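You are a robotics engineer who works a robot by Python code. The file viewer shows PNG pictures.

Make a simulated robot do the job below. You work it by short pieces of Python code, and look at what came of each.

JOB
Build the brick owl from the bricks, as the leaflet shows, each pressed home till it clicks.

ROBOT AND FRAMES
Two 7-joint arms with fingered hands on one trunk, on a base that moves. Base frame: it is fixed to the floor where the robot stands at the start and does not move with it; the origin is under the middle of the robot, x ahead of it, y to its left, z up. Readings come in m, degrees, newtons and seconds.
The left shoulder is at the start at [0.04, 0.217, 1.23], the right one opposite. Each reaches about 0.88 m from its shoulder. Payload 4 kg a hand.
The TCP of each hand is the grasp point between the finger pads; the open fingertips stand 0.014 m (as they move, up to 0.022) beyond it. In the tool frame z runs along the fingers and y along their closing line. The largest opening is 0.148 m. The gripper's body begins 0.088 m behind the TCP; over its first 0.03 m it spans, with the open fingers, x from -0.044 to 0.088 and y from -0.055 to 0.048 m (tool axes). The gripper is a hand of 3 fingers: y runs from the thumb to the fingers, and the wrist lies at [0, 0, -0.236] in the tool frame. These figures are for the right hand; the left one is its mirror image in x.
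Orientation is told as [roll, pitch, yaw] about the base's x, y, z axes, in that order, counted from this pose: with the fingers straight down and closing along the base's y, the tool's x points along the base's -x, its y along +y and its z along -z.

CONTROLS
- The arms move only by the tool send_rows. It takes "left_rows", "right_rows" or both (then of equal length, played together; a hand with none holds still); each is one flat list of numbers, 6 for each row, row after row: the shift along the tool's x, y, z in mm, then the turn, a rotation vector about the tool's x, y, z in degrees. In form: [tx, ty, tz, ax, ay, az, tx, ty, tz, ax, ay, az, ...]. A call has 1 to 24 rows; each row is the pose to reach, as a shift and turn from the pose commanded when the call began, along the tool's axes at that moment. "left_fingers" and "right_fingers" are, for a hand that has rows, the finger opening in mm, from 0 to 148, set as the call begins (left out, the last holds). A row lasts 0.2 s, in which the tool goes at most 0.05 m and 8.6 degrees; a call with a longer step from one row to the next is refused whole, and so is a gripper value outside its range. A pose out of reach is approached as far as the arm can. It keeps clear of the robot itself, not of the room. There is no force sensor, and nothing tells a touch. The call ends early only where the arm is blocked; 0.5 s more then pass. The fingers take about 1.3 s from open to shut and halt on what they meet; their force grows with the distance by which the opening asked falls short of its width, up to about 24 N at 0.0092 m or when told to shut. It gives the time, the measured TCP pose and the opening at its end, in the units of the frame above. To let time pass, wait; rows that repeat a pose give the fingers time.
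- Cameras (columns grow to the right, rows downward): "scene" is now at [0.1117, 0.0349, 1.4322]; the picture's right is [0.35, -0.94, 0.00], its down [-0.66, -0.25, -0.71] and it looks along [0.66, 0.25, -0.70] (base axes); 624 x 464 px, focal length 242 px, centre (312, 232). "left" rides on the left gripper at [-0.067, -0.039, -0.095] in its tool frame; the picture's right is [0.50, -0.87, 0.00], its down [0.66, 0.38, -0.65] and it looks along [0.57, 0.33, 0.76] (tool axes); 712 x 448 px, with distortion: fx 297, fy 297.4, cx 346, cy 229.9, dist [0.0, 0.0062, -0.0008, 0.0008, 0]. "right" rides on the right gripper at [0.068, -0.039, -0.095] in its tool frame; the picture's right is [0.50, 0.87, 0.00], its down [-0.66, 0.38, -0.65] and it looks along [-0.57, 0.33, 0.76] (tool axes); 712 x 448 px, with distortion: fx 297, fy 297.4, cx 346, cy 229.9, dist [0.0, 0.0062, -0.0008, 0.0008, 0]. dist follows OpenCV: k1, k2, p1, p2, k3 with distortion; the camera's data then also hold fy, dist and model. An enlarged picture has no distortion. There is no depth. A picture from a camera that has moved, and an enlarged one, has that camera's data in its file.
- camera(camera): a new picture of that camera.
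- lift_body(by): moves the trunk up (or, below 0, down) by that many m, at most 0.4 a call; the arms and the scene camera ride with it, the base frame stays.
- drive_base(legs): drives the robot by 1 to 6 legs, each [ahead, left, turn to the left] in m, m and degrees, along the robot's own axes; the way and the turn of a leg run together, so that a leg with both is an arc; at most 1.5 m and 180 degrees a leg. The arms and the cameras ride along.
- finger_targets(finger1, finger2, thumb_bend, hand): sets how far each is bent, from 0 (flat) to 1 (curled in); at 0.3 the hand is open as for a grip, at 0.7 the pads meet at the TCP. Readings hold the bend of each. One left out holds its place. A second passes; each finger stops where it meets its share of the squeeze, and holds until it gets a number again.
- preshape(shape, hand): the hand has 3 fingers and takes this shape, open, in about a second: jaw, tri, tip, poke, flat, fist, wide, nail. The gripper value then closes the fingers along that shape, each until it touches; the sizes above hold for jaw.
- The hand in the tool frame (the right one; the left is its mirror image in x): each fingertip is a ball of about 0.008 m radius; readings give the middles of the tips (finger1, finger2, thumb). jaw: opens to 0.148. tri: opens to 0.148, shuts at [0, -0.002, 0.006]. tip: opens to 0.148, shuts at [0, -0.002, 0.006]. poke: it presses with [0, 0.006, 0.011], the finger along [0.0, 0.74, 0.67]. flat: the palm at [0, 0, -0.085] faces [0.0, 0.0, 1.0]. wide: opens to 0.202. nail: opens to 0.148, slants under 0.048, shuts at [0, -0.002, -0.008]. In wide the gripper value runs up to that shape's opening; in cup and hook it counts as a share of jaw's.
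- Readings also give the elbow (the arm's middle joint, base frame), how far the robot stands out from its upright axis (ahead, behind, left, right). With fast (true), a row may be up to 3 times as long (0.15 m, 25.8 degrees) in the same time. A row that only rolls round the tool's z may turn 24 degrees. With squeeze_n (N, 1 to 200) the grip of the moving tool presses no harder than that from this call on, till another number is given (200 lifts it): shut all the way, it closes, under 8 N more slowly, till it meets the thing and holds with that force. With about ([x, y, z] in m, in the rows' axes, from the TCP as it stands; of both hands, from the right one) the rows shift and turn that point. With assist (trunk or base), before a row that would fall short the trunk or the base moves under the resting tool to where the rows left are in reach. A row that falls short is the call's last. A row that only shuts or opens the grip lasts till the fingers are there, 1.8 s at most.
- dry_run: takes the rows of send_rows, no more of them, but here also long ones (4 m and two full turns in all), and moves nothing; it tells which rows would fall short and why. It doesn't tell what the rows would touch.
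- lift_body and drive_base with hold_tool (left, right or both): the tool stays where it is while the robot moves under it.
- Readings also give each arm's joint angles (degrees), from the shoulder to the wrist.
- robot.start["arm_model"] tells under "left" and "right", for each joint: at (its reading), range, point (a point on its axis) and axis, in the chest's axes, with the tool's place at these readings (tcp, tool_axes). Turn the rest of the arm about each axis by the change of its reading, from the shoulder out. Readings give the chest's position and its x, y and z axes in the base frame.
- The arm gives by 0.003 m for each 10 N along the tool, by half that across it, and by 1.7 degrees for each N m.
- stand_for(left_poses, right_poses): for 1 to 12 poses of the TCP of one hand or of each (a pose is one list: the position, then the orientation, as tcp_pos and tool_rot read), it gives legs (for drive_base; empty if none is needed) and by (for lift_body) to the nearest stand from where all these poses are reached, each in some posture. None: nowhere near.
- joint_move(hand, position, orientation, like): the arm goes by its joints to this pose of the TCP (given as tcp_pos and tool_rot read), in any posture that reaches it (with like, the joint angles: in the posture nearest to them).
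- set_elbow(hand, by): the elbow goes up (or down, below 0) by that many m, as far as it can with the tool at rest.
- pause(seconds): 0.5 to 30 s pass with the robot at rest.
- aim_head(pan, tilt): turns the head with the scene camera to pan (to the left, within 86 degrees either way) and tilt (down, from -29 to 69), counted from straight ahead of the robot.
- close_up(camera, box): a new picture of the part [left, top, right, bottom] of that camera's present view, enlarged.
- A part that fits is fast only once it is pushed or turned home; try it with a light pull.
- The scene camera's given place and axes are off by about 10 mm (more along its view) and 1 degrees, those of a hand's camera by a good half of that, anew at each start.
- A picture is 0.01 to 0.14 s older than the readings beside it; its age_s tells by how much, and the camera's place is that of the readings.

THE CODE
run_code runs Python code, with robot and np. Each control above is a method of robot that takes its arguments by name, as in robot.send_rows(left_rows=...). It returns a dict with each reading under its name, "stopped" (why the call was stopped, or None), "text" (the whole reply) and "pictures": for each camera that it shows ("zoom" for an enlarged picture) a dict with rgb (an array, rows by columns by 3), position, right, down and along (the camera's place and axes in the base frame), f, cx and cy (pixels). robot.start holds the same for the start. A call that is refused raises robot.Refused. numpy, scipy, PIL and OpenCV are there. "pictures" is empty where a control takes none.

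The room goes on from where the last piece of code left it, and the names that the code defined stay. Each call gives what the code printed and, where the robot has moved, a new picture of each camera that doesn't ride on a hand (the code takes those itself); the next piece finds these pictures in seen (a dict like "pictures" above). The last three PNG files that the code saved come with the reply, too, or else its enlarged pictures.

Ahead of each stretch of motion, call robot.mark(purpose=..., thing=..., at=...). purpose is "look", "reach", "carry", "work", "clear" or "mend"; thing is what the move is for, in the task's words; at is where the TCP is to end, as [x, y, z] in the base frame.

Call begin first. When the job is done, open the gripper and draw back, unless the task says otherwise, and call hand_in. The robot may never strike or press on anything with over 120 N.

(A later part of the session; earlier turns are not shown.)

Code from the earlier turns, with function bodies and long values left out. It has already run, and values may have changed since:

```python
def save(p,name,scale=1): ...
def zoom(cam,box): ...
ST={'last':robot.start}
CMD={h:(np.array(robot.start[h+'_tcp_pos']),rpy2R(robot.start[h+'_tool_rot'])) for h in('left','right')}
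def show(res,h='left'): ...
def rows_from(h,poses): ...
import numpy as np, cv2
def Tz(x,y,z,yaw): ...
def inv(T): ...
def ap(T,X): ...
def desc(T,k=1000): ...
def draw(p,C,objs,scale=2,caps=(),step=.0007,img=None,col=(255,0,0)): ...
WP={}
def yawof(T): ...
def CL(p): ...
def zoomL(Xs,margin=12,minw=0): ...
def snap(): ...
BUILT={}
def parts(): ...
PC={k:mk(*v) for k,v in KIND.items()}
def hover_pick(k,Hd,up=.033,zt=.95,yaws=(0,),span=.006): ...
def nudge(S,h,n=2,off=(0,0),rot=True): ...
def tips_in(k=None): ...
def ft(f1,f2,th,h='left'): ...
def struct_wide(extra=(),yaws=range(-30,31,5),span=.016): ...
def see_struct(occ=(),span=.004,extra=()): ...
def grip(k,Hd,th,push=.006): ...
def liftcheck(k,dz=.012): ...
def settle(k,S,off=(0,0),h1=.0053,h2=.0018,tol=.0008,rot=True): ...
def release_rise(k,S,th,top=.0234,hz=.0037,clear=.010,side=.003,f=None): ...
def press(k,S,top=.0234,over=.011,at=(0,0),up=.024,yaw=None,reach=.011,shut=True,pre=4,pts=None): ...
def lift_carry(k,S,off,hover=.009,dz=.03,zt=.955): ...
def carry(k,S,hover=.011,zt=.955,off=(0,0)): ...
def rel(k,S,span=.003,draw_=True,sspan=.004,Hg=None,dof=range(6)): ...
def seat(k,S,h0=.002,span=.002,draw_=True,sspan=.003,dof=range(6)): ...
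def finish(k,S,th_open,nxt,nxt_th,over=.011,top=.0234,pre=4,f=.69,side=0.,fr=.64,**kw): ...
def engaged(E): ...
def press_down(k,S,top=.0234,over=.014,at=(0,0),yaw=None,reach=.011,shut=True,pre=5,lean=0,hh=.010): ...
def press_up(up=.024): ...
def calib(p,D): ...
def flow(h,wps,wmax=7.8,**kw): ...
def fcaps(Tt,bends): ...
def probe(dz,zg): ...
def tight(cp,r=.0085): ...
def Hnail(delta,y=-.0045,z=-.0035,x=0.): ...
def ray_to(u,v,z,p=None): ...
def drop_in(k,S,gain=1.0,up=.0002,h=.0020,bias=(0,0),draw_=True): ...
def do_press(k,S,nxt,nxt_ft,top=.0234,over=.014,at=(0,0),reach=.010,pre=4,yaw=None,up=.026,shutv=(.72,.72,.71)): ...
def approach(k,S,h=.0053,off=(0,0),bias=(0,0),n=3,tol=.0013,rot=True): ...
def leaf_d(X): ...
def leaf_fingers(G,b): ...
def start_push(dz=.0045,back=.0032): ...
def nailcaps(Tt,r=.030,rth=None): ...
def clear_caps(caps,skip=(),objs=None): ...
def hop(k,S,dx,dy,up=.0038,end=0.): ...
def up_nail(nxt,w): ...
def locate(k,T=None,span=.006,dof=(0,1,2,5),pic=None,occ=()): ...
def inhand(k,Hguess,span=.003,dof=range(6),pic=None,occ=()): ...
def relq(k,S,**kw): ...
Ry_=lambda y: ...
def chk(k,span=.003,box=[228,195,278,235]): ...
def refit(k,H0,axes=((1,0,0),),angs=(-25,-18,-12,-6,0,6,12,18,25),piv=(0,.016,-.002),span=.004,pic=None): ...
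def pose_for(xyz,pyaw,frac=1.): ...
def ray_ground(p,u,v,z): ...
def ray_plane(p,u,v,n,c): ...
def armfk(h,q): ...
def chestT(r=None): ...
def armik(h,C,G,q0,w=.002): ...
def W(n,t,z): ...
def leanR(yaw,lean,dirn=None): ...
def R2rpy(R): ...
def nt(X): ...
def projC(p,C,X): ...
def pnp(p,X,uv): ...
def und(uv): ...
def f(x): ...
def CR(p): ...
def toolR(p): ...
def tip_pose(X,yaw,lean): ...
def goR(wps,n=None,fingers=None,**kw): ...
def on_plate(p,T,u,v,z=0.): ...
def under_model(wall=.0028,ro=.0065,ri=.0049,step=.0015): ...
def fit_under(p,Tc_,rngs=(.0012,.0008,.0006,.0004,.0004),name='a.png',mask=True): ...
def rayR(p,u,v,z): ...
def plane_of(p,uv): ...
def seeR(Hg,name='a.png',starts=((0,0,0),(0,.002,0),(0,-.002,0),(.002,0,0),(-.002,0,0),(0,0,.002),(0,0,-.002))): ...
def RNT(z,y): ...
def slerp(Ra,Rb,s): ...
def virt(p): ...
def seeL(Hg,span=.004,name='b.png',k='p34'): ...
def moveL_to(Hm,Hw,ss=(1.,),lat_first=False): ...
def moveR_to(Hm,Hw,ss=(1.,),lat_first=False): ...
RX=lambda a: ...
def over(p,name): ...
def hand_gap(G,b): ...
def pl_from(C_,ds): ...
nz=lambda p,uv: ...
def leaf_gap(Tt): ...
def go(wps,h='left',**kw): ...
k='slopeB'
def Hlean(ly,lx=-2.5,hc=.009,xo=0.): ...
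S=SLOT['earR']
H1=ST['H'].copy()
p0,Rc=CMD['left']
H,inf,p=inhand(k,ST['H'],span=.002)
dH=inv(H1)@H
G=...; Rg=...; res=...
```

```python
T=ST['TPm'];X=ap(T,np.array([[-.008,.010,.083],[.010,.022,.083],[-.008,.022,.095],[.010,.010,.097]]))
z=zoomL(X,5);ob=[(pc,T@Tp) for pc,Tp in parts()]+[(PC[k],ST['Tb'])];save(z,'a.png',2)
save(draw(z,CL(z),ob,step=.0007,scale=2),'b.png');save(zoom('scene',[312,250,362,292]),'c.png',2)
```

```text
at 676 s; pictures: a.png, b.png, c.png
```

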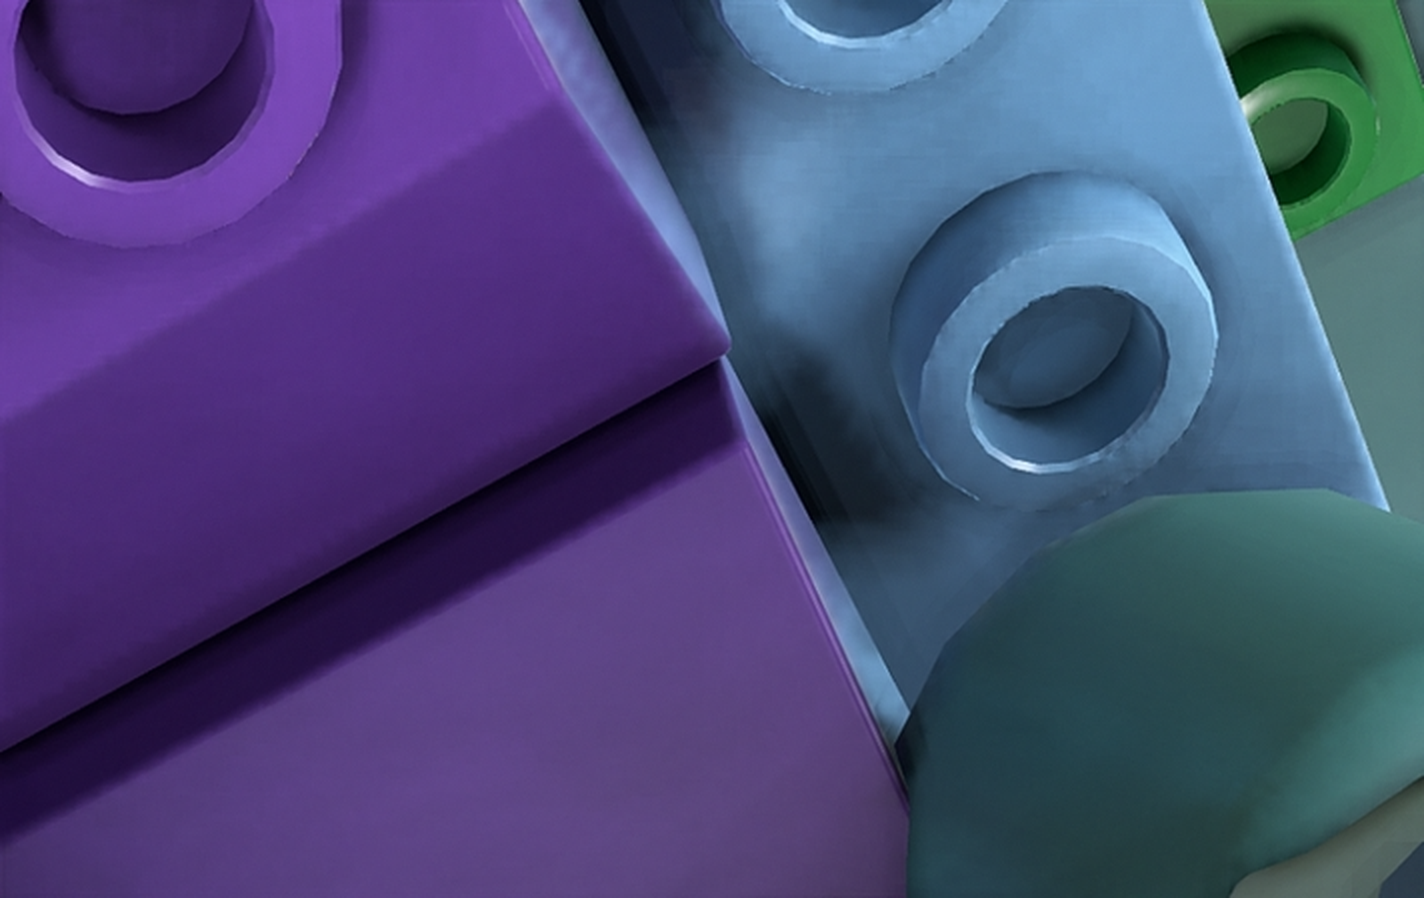

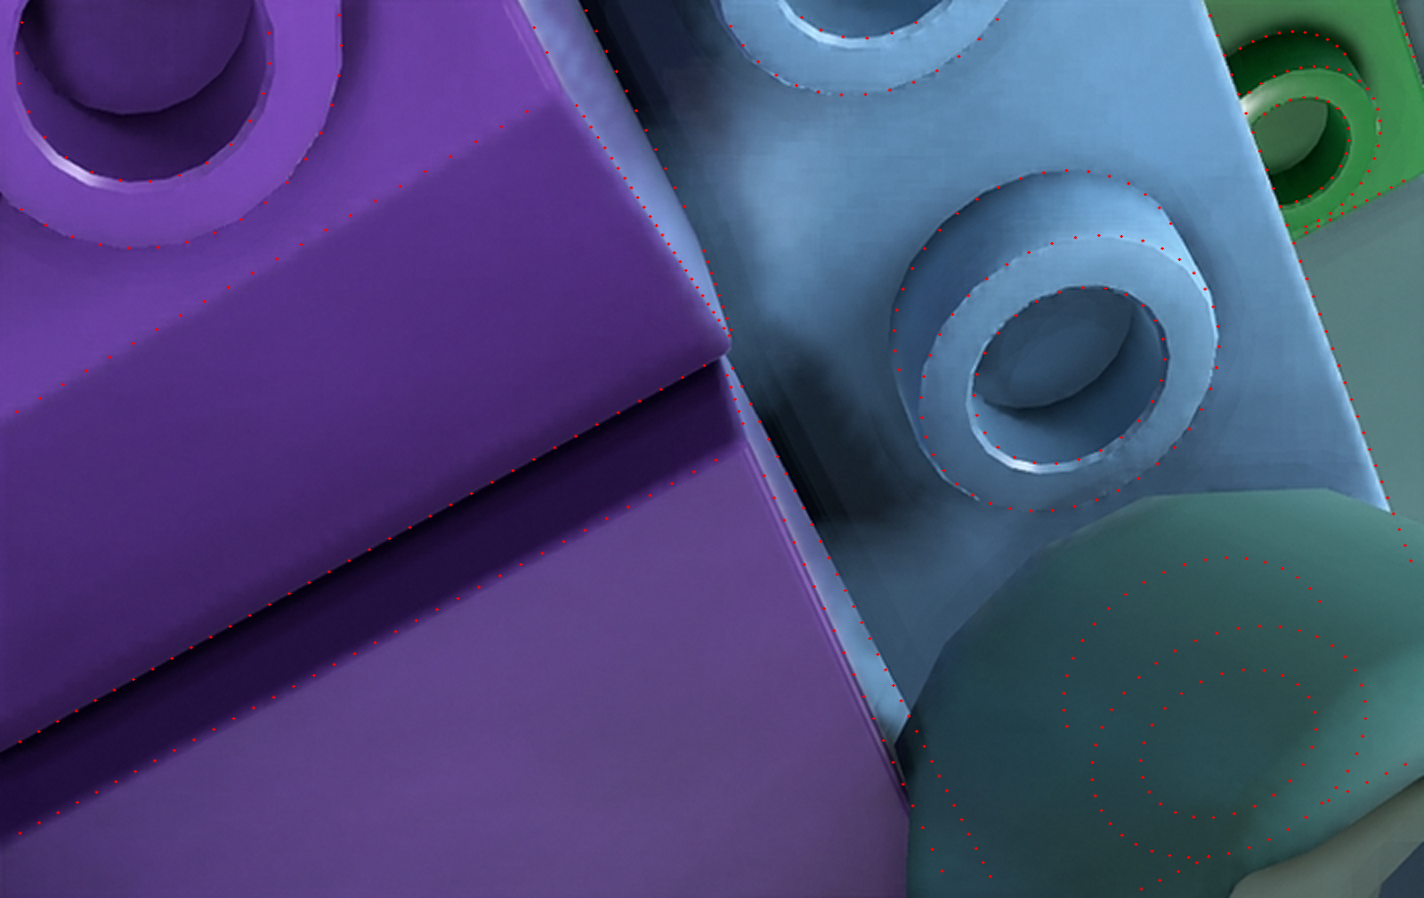

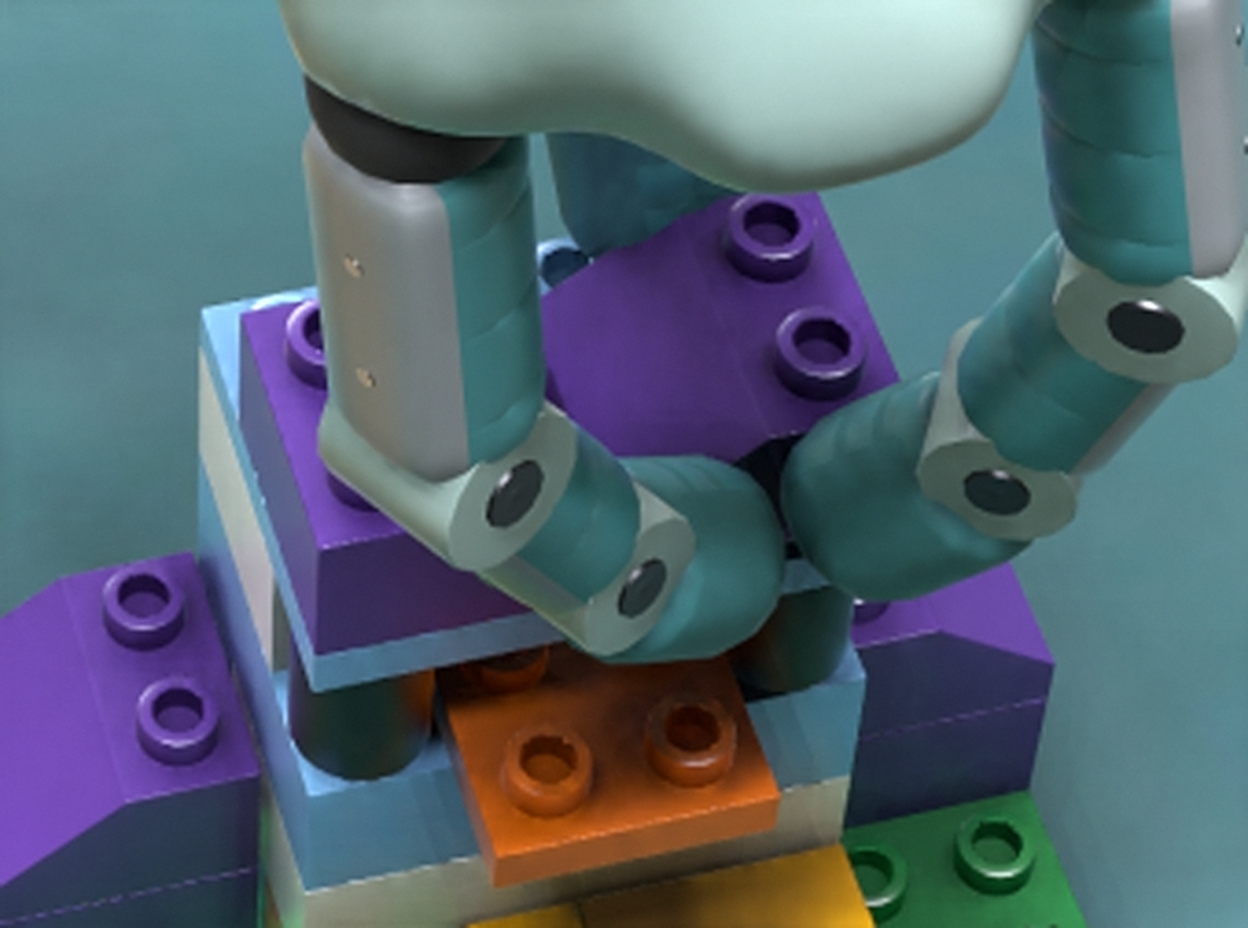

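```python
start_push(.005,.004);E=relq(k,S,span=.001,sspan=.002);tips_in();print(engaged(E))
```

```text
t 677.6 stopped None | left [0.607, -0.0466, 0.9728] [-0.1, 7.2, 100.8] w 0.0275 bend [0.67, 0.67, 0.59] q [76.2, 31.7, -73.9, 117.8, -140.5, 119.2, 76.1]
slopeB in tool [ -2.63 -11.46  16.72] lean x,y [7.61 0.29] yaw 0.89 0.98 0.042 162
  plate xyz [616.89 -29.86 868.74] rpy [  0.18   0.17 -78.27] 0.86 | piece vs slot xyz [-0.01  0.05  2.8 ] rpy [-0.18 -0.31 -0.03] | cmd-tool [-2.9  0.5  1.8]
tips in piece [[6.7, 19.9, 8.9], [-10.1, 20.5, 11.8], [-2.0, -21.3, 9.8]]
True
at 678 s; pictures: scene, a.png, b.png
```

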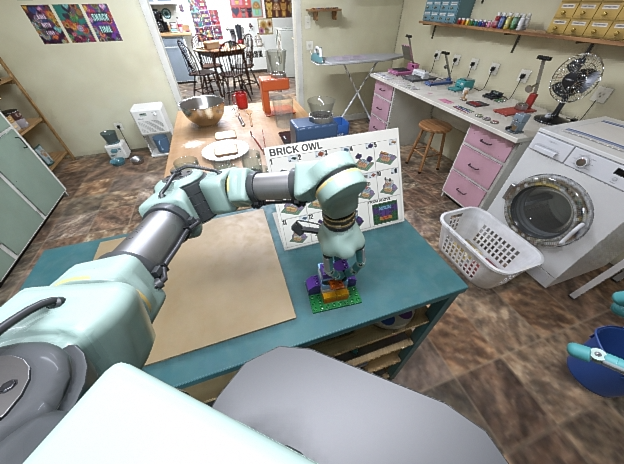

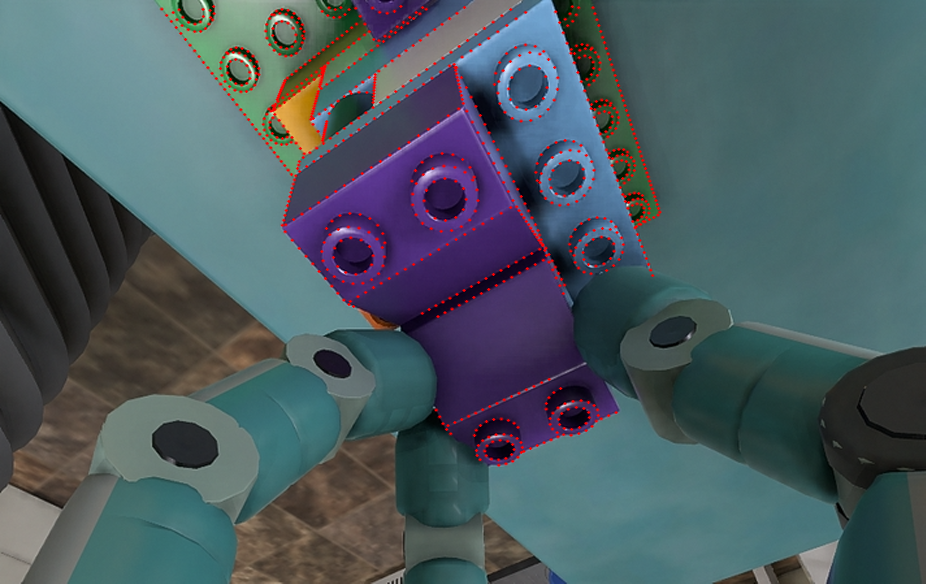

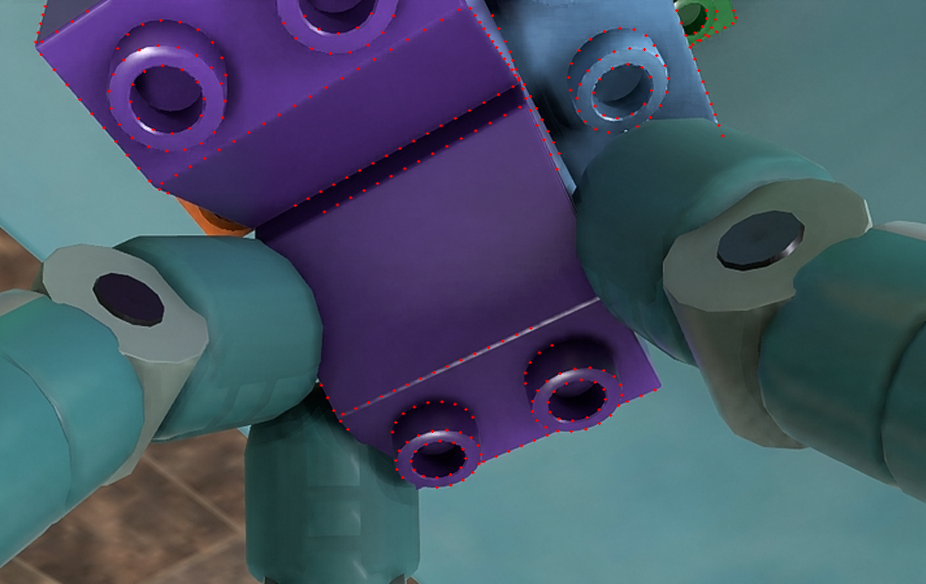

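```python
release_rise(k,S,.51,side=0.,f=.605,clear=.008)
E=seat(k,S,.003)
```

```text
t 678.7 bend [0.6, 0.6, 0.51] tips [[-22.9, 13.9, 5.3], [22.5, 12.7, 6.1], [0.1, -44.1, 5.5]] w 0.0472 
t 680.1 stopped None | left [0.6087, -0.0481, 0.9973] [-0.1, 7.1, 100.8] w 0.0461 bend [0.6, 0.6, 0.51] q [79.1, 31.5, -72.8, 117.6, -138.2, 121.2, 75.6]
  plate xyz [618.38 -29.58 869.43] rpy [  0.25   0.03 -77.78] 0.9 | slopeB vs slot xyz [-0.09  0.    2.84] rpy [-0.15  0.03  0.11] 0.97 261 | tcp vs slot [-0.3 12.1 44.1] | cmd-tool [-3.7  0.2  2. ]
at 680 s; pictures: scene, a.png, b.png
```

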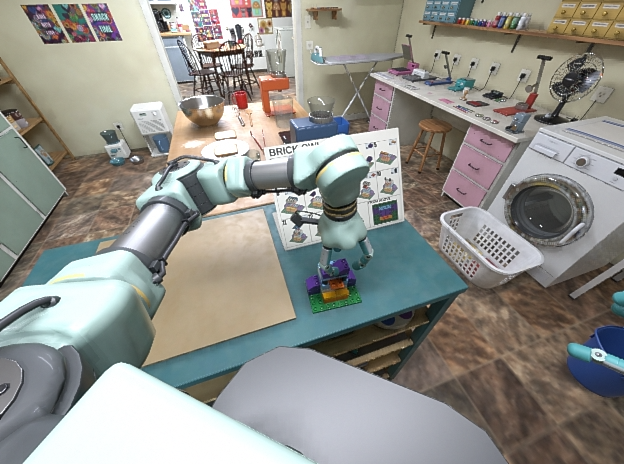

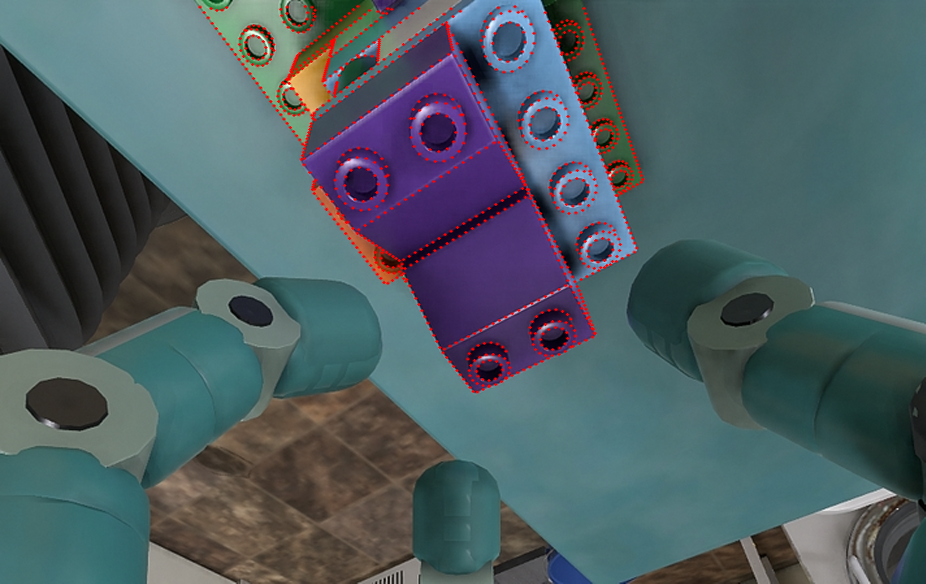

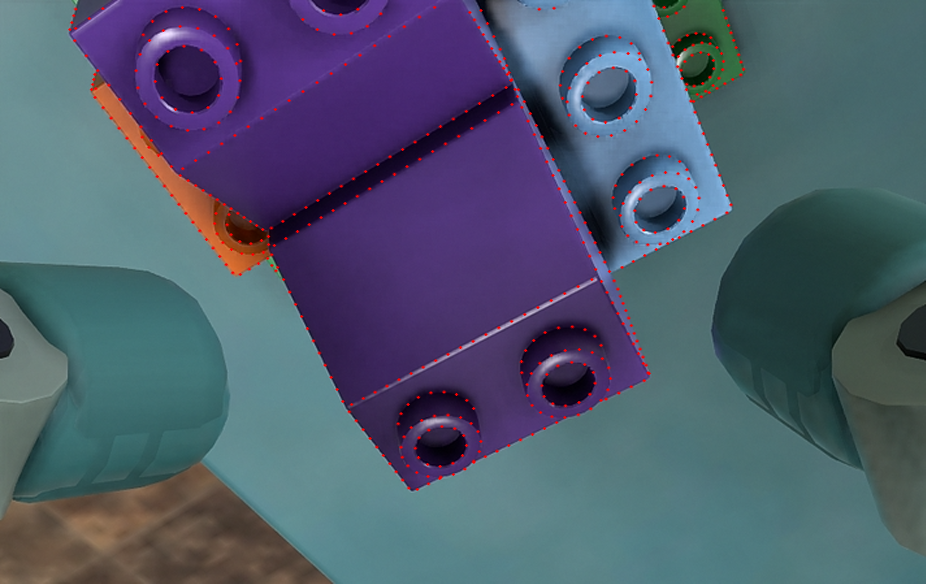

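```python
E=do_press(k,S,None,None,over=.014,at=(0,0),yaw=yawof(ST['TP'])+150,pre=5,up=.03)
```

```text
t 681.2 bend [0.71, 0.71, 0.7] tips [[-6.1, 2.6, 4.0], [6.2, 2.8, 4.5], [-0.1, -9.2, 6.0]] w 0.0001 
t 684.0 stopped None | left [0.6221, -0.0453, 0.9852] [-1.3, 0.6, 72.4] w 0.0001 bend [0.7, 0.7, 0.71] q [85.1, 29.5, -82.7, 110.9, -133.0, 117.4, 46.6]
[[-0.0059, 0.0063, 0.0053], [0.007, 0.0059, 0.0059], [-0.0005, -0.0049, 0.0048]]
t 685.5 stopped None | left [0.6203, -0.0435, 1.0157] [0.0, 0.1, 72.4] w 0.0001 bend [0.71, 0.71, 0.7] q [88.8, 29.4, -81.8, 110.8, -129.5, 120.2, 45.4]
  plate xyz [618.09 -30.34 868.98] rpy [  0.19  -0.08 -78.02] 0.8 | slopeB vs slot xyz [-0.16  0.24 -0.37] rpy [ 0.    0.13 -0.11] 0.88 162 | tcp vs slot [ 1.2 -0.2 62.1] | cmd-tool [-3.3 -0.5  2.4]
SEATED slopeB
at 686 s; pictures: scene, a.png, b.png
```

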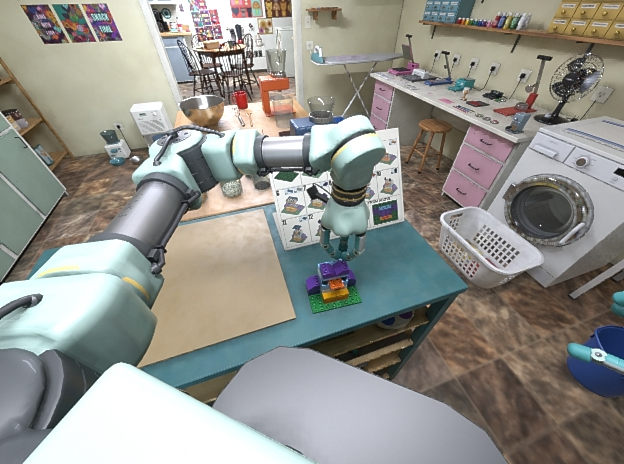

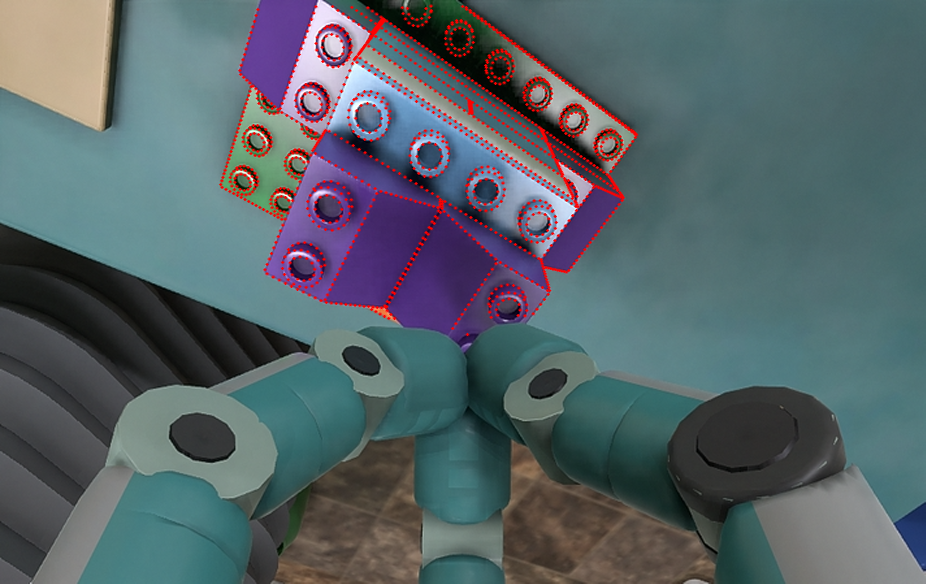

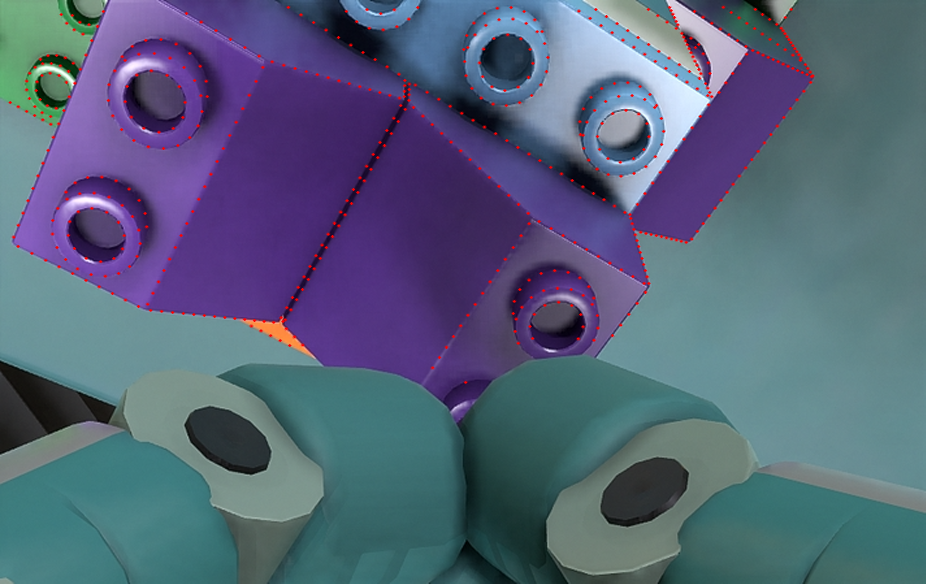

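```python
snap();T,inf2,zb=see_struct(span=.002);print(desc(T),inf2['inl'])
def check_all(T,names):
    for q in names:
        occ=[(PC[r_],T@BUILT[r_]) for r_ in BUILT if r_!=q]
        try:
            Tb,inf,p=locate(q,T@BUILT[q],span=0,dof=(2,),occ=occ);print(q,'dz %.2f'%((inv(T@BUILT[q])@Tb)[2,3]*1e3),inf['inl'],inf['n'])
        except Exception as e: print(q,'-',str(e)[:40])
check_all(T,['p34','slopeC','slopeB','slopeA','slopeD','whiteA','b23A','b23B'])
X=ap(T,np.array([[-.034,.033,.05],[.034,.033,.05],[-.034,0,.107],[.034,0,.107],[.034,-.016,.1]]));save(zoomL(X,6),'a.png',2)
save(zoom('scene',[303,254,369,316]),'b.png',2)
pr=robot.camera(camera='right')['pictures']['right'];uv=projC(pr,CR(pr),ap(T,np.array([[0,0,.05]])))[0];print(uv,(inv(CR(pr))@T)[2,3])
if 30<uv[0]<680 and 30<uv[1]<420: save(zoom('right',[uv[0]-55,uv[1]-40,uv[0]+55,uv[1]+40]),'c.png',2)
```

```text
xyz [618.09 -30.33 868.99] rpy [  0.2   -0.08 -78.03] 0.81
p34 dz -0.21 0.76 332
slopeC dz 0.01 0.9 265
slopeB dz 0.21 0.82 160
slopeA dz -0.04 0.74 104
slopeD dz -0.02 0.69 197
whiteA dz -0.38 0.96 76
b23A dz 0.06 0.98 50
b23B dz 0.16 0.96 50
[  99.8906 -290.8805] 0.2621108267845903
at 686 s; pictures: a.png, b.png
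```

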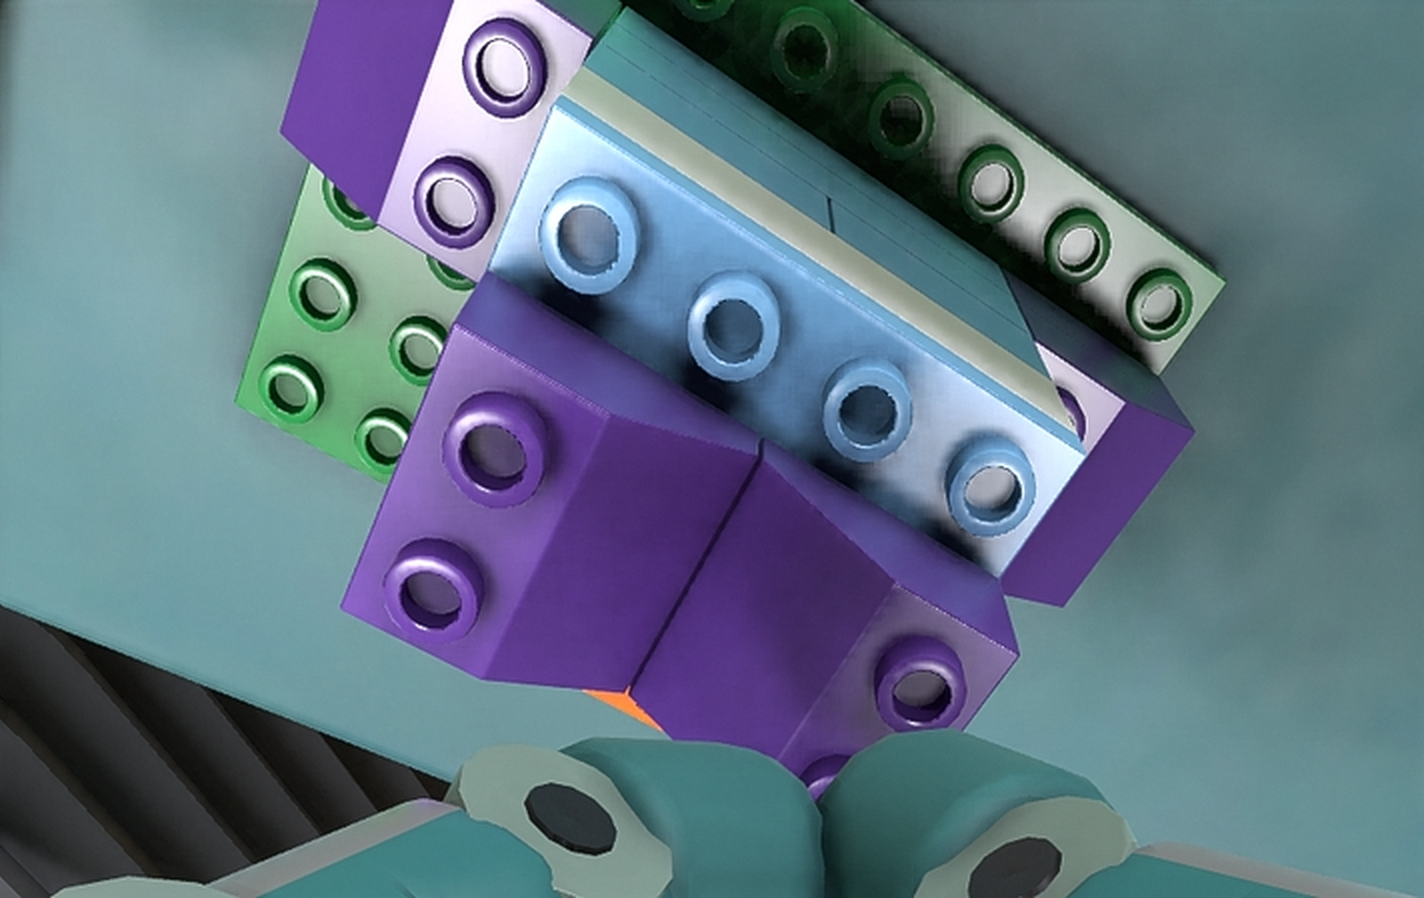

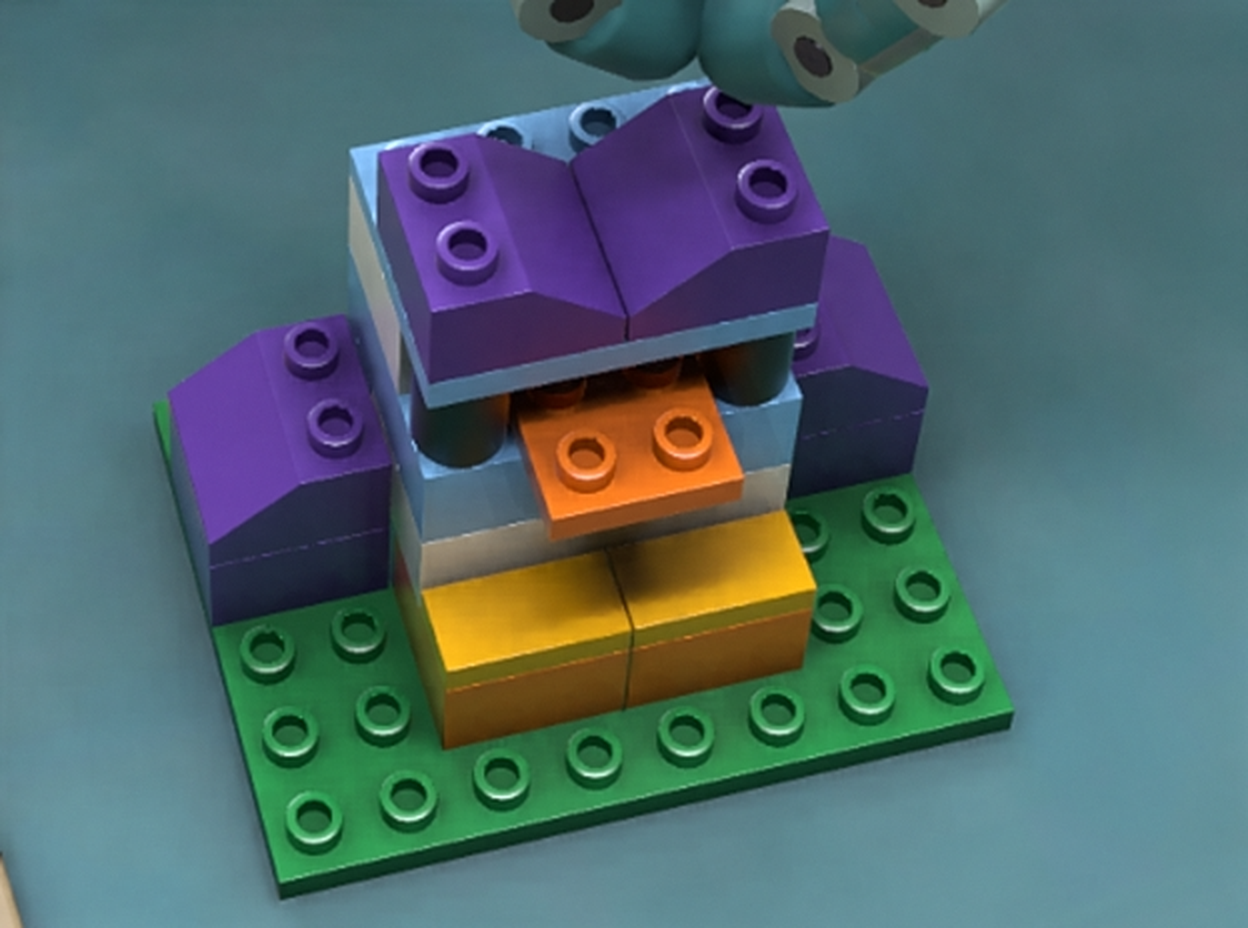

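```python
p0,Rc=CMD['left'];tgt=np.array([.61,.15,1.07])
robot.mark(purpose='clear',thing='brick owl',at=[float(x) for x in tgt])
ps=flow('left',[(p0+[0,.01,.035],Rc),(tgt,Rc)],vmax=.035,rad=.02)
t=robot.dry_run(left_rows=rows_from('left',ps))['text'];print(t[:60]);assert 'fall short' not in t
res=robot.send_rows(left_rows=rows_from('left',ps),right_rows=[0.]*(6*len(ps)),left_fingers=148,right_fingers=148);ST['last']=res;CMD['left']=ps[-1];show(res);show(res,'right')
save(zoom('scene',[303,254,369,316]),'a.png',2)
save(robot.camera(camera='scene')['pictures']['scene'],'b.png',2)
snap();uv=projC(ST['lpic'],CL(ST['lpic']),ap(ST['TP'],np.array([[0,0,.05]])))[0];print(uv)
save(zoom('left',[uv[0]-130,max(0,uv[1]-85),uv[0]+130,uv[1]+85]),'c.png',2)
```

```text
every row is in reach
left fingertips at the last pose, as n
t 688.1 stopped None | left [0.6108, 0.15, 1.0685] [0.0, 0.1, 72.4] w 0.1467 bend [0.3, 0.3, 0.31] q [93.5, 61.1, -76.8, 129.9, -122.8, 126.2, 30.5]
t 688.1 stopped None | right [0.4295, -0.4206, 1.0904] [58.9, 54.1, -96.5] w 0.1474 bend [0.3, 0.3, 0.3] q [-13.7, 52.2, 34.2, 130.0, 115.5, -66.8, 51.7]
[483.8938 211.6659]
at 688 s; pictures: scene, a.png, b.png, c.png
```

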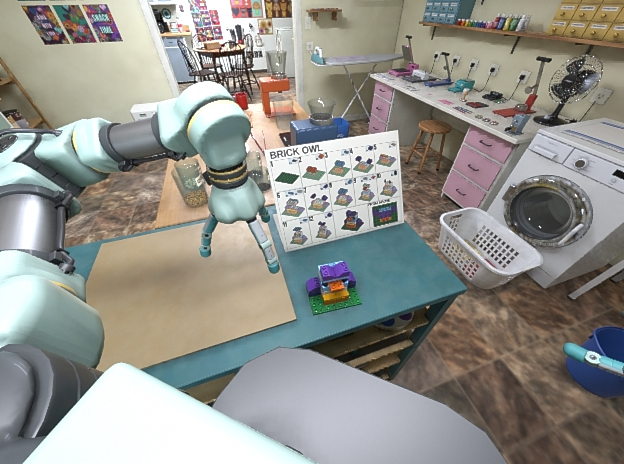

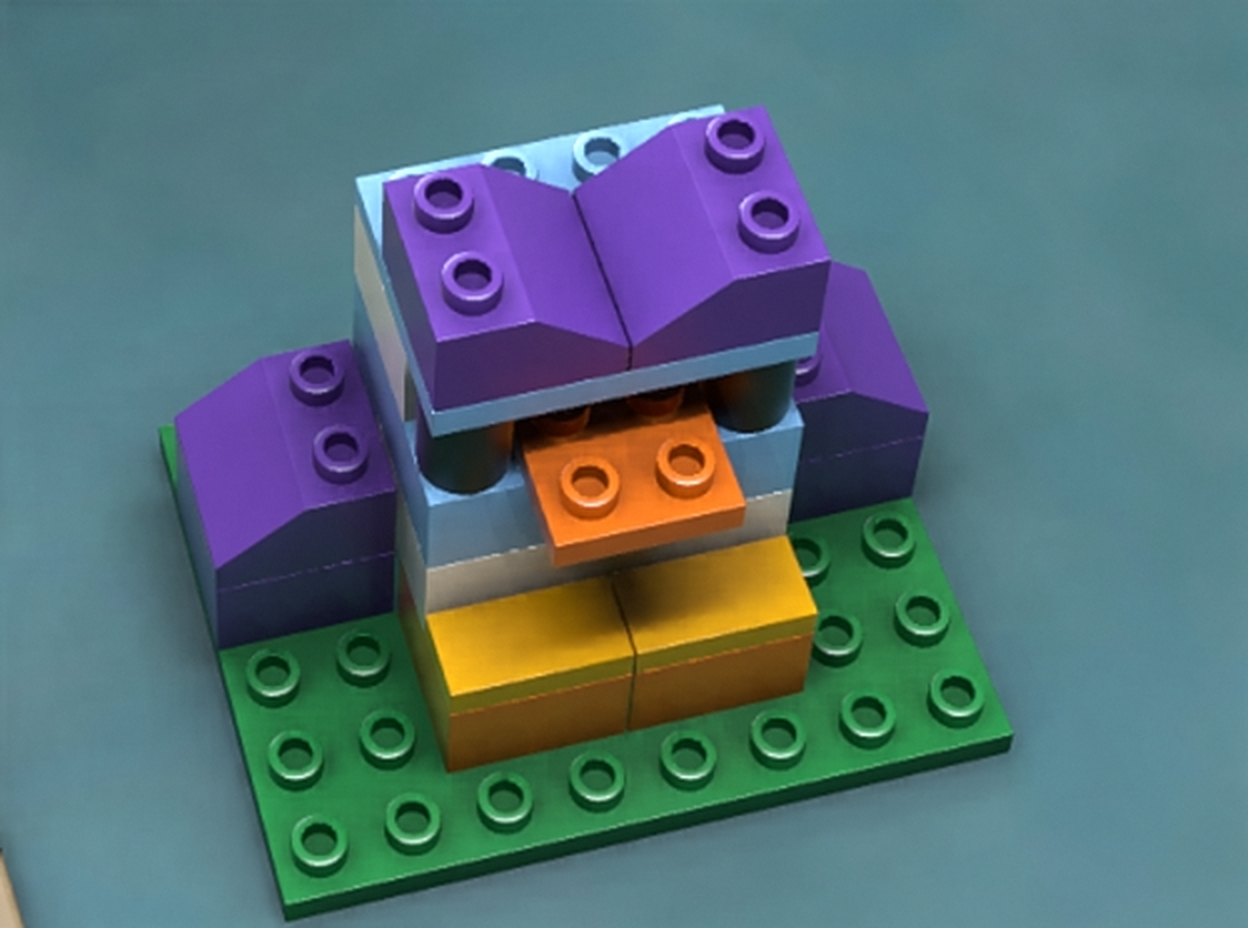

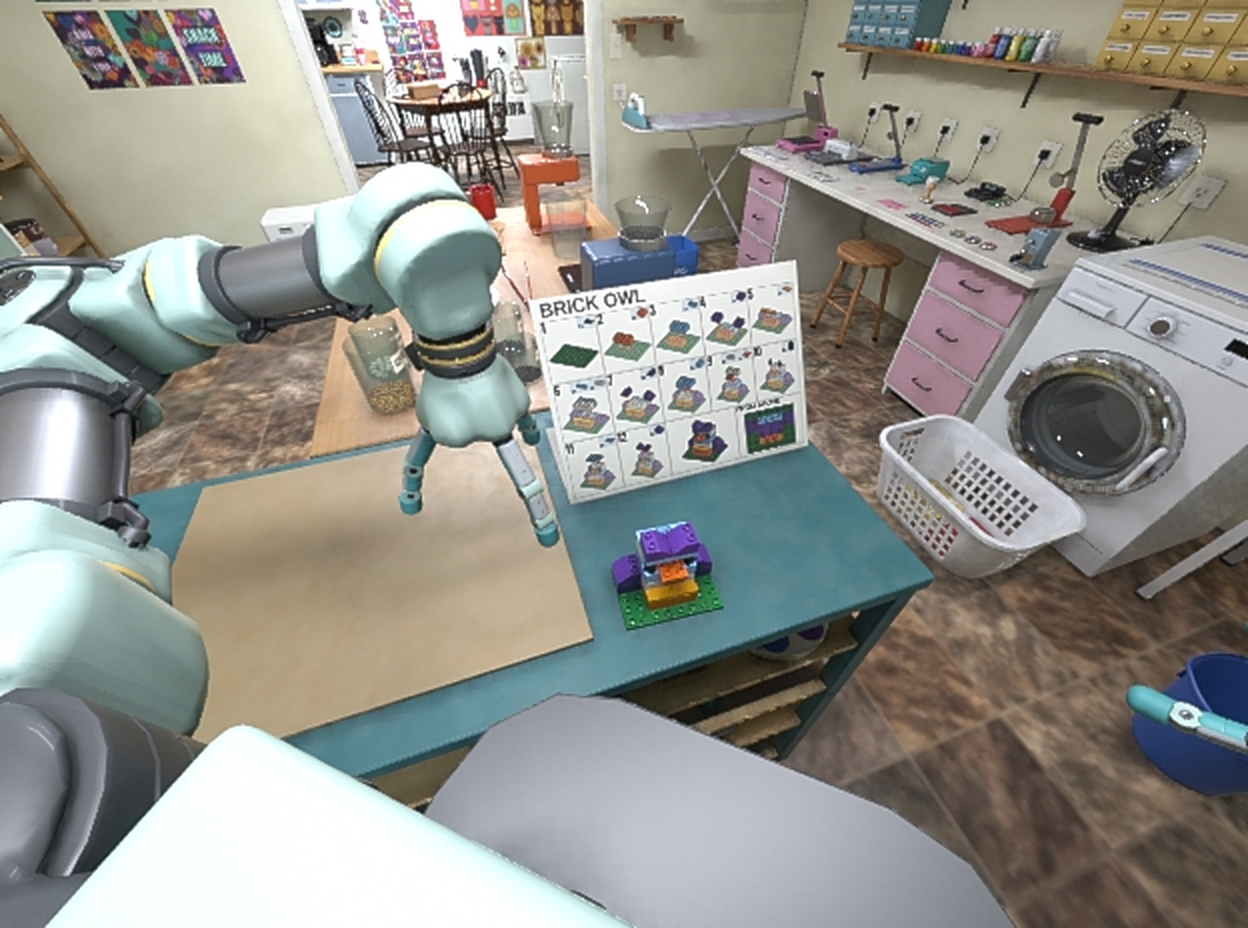

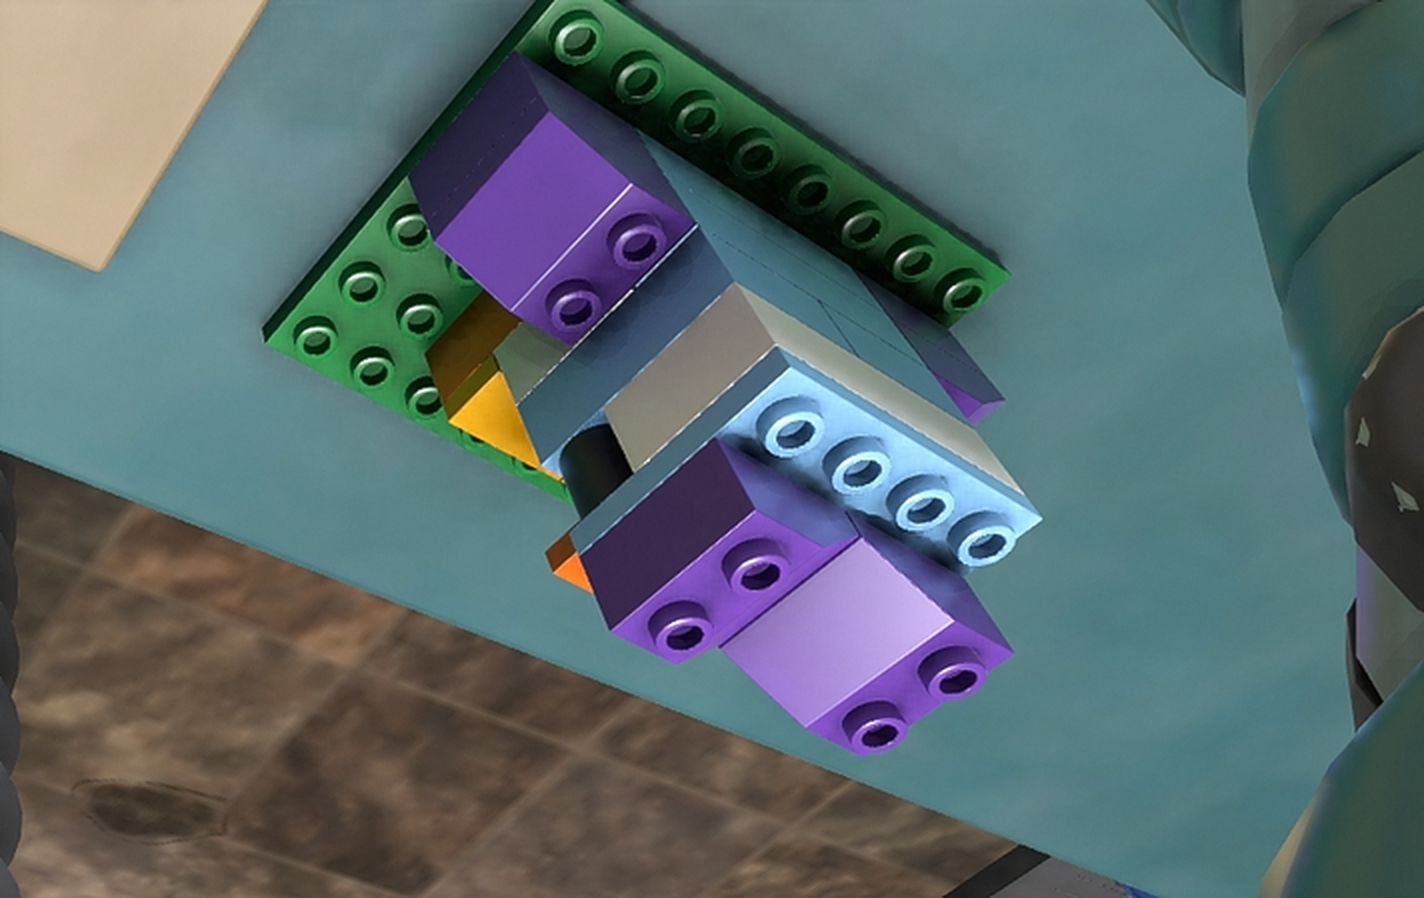

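Request:
hand_in()

```text
Handed in.
```

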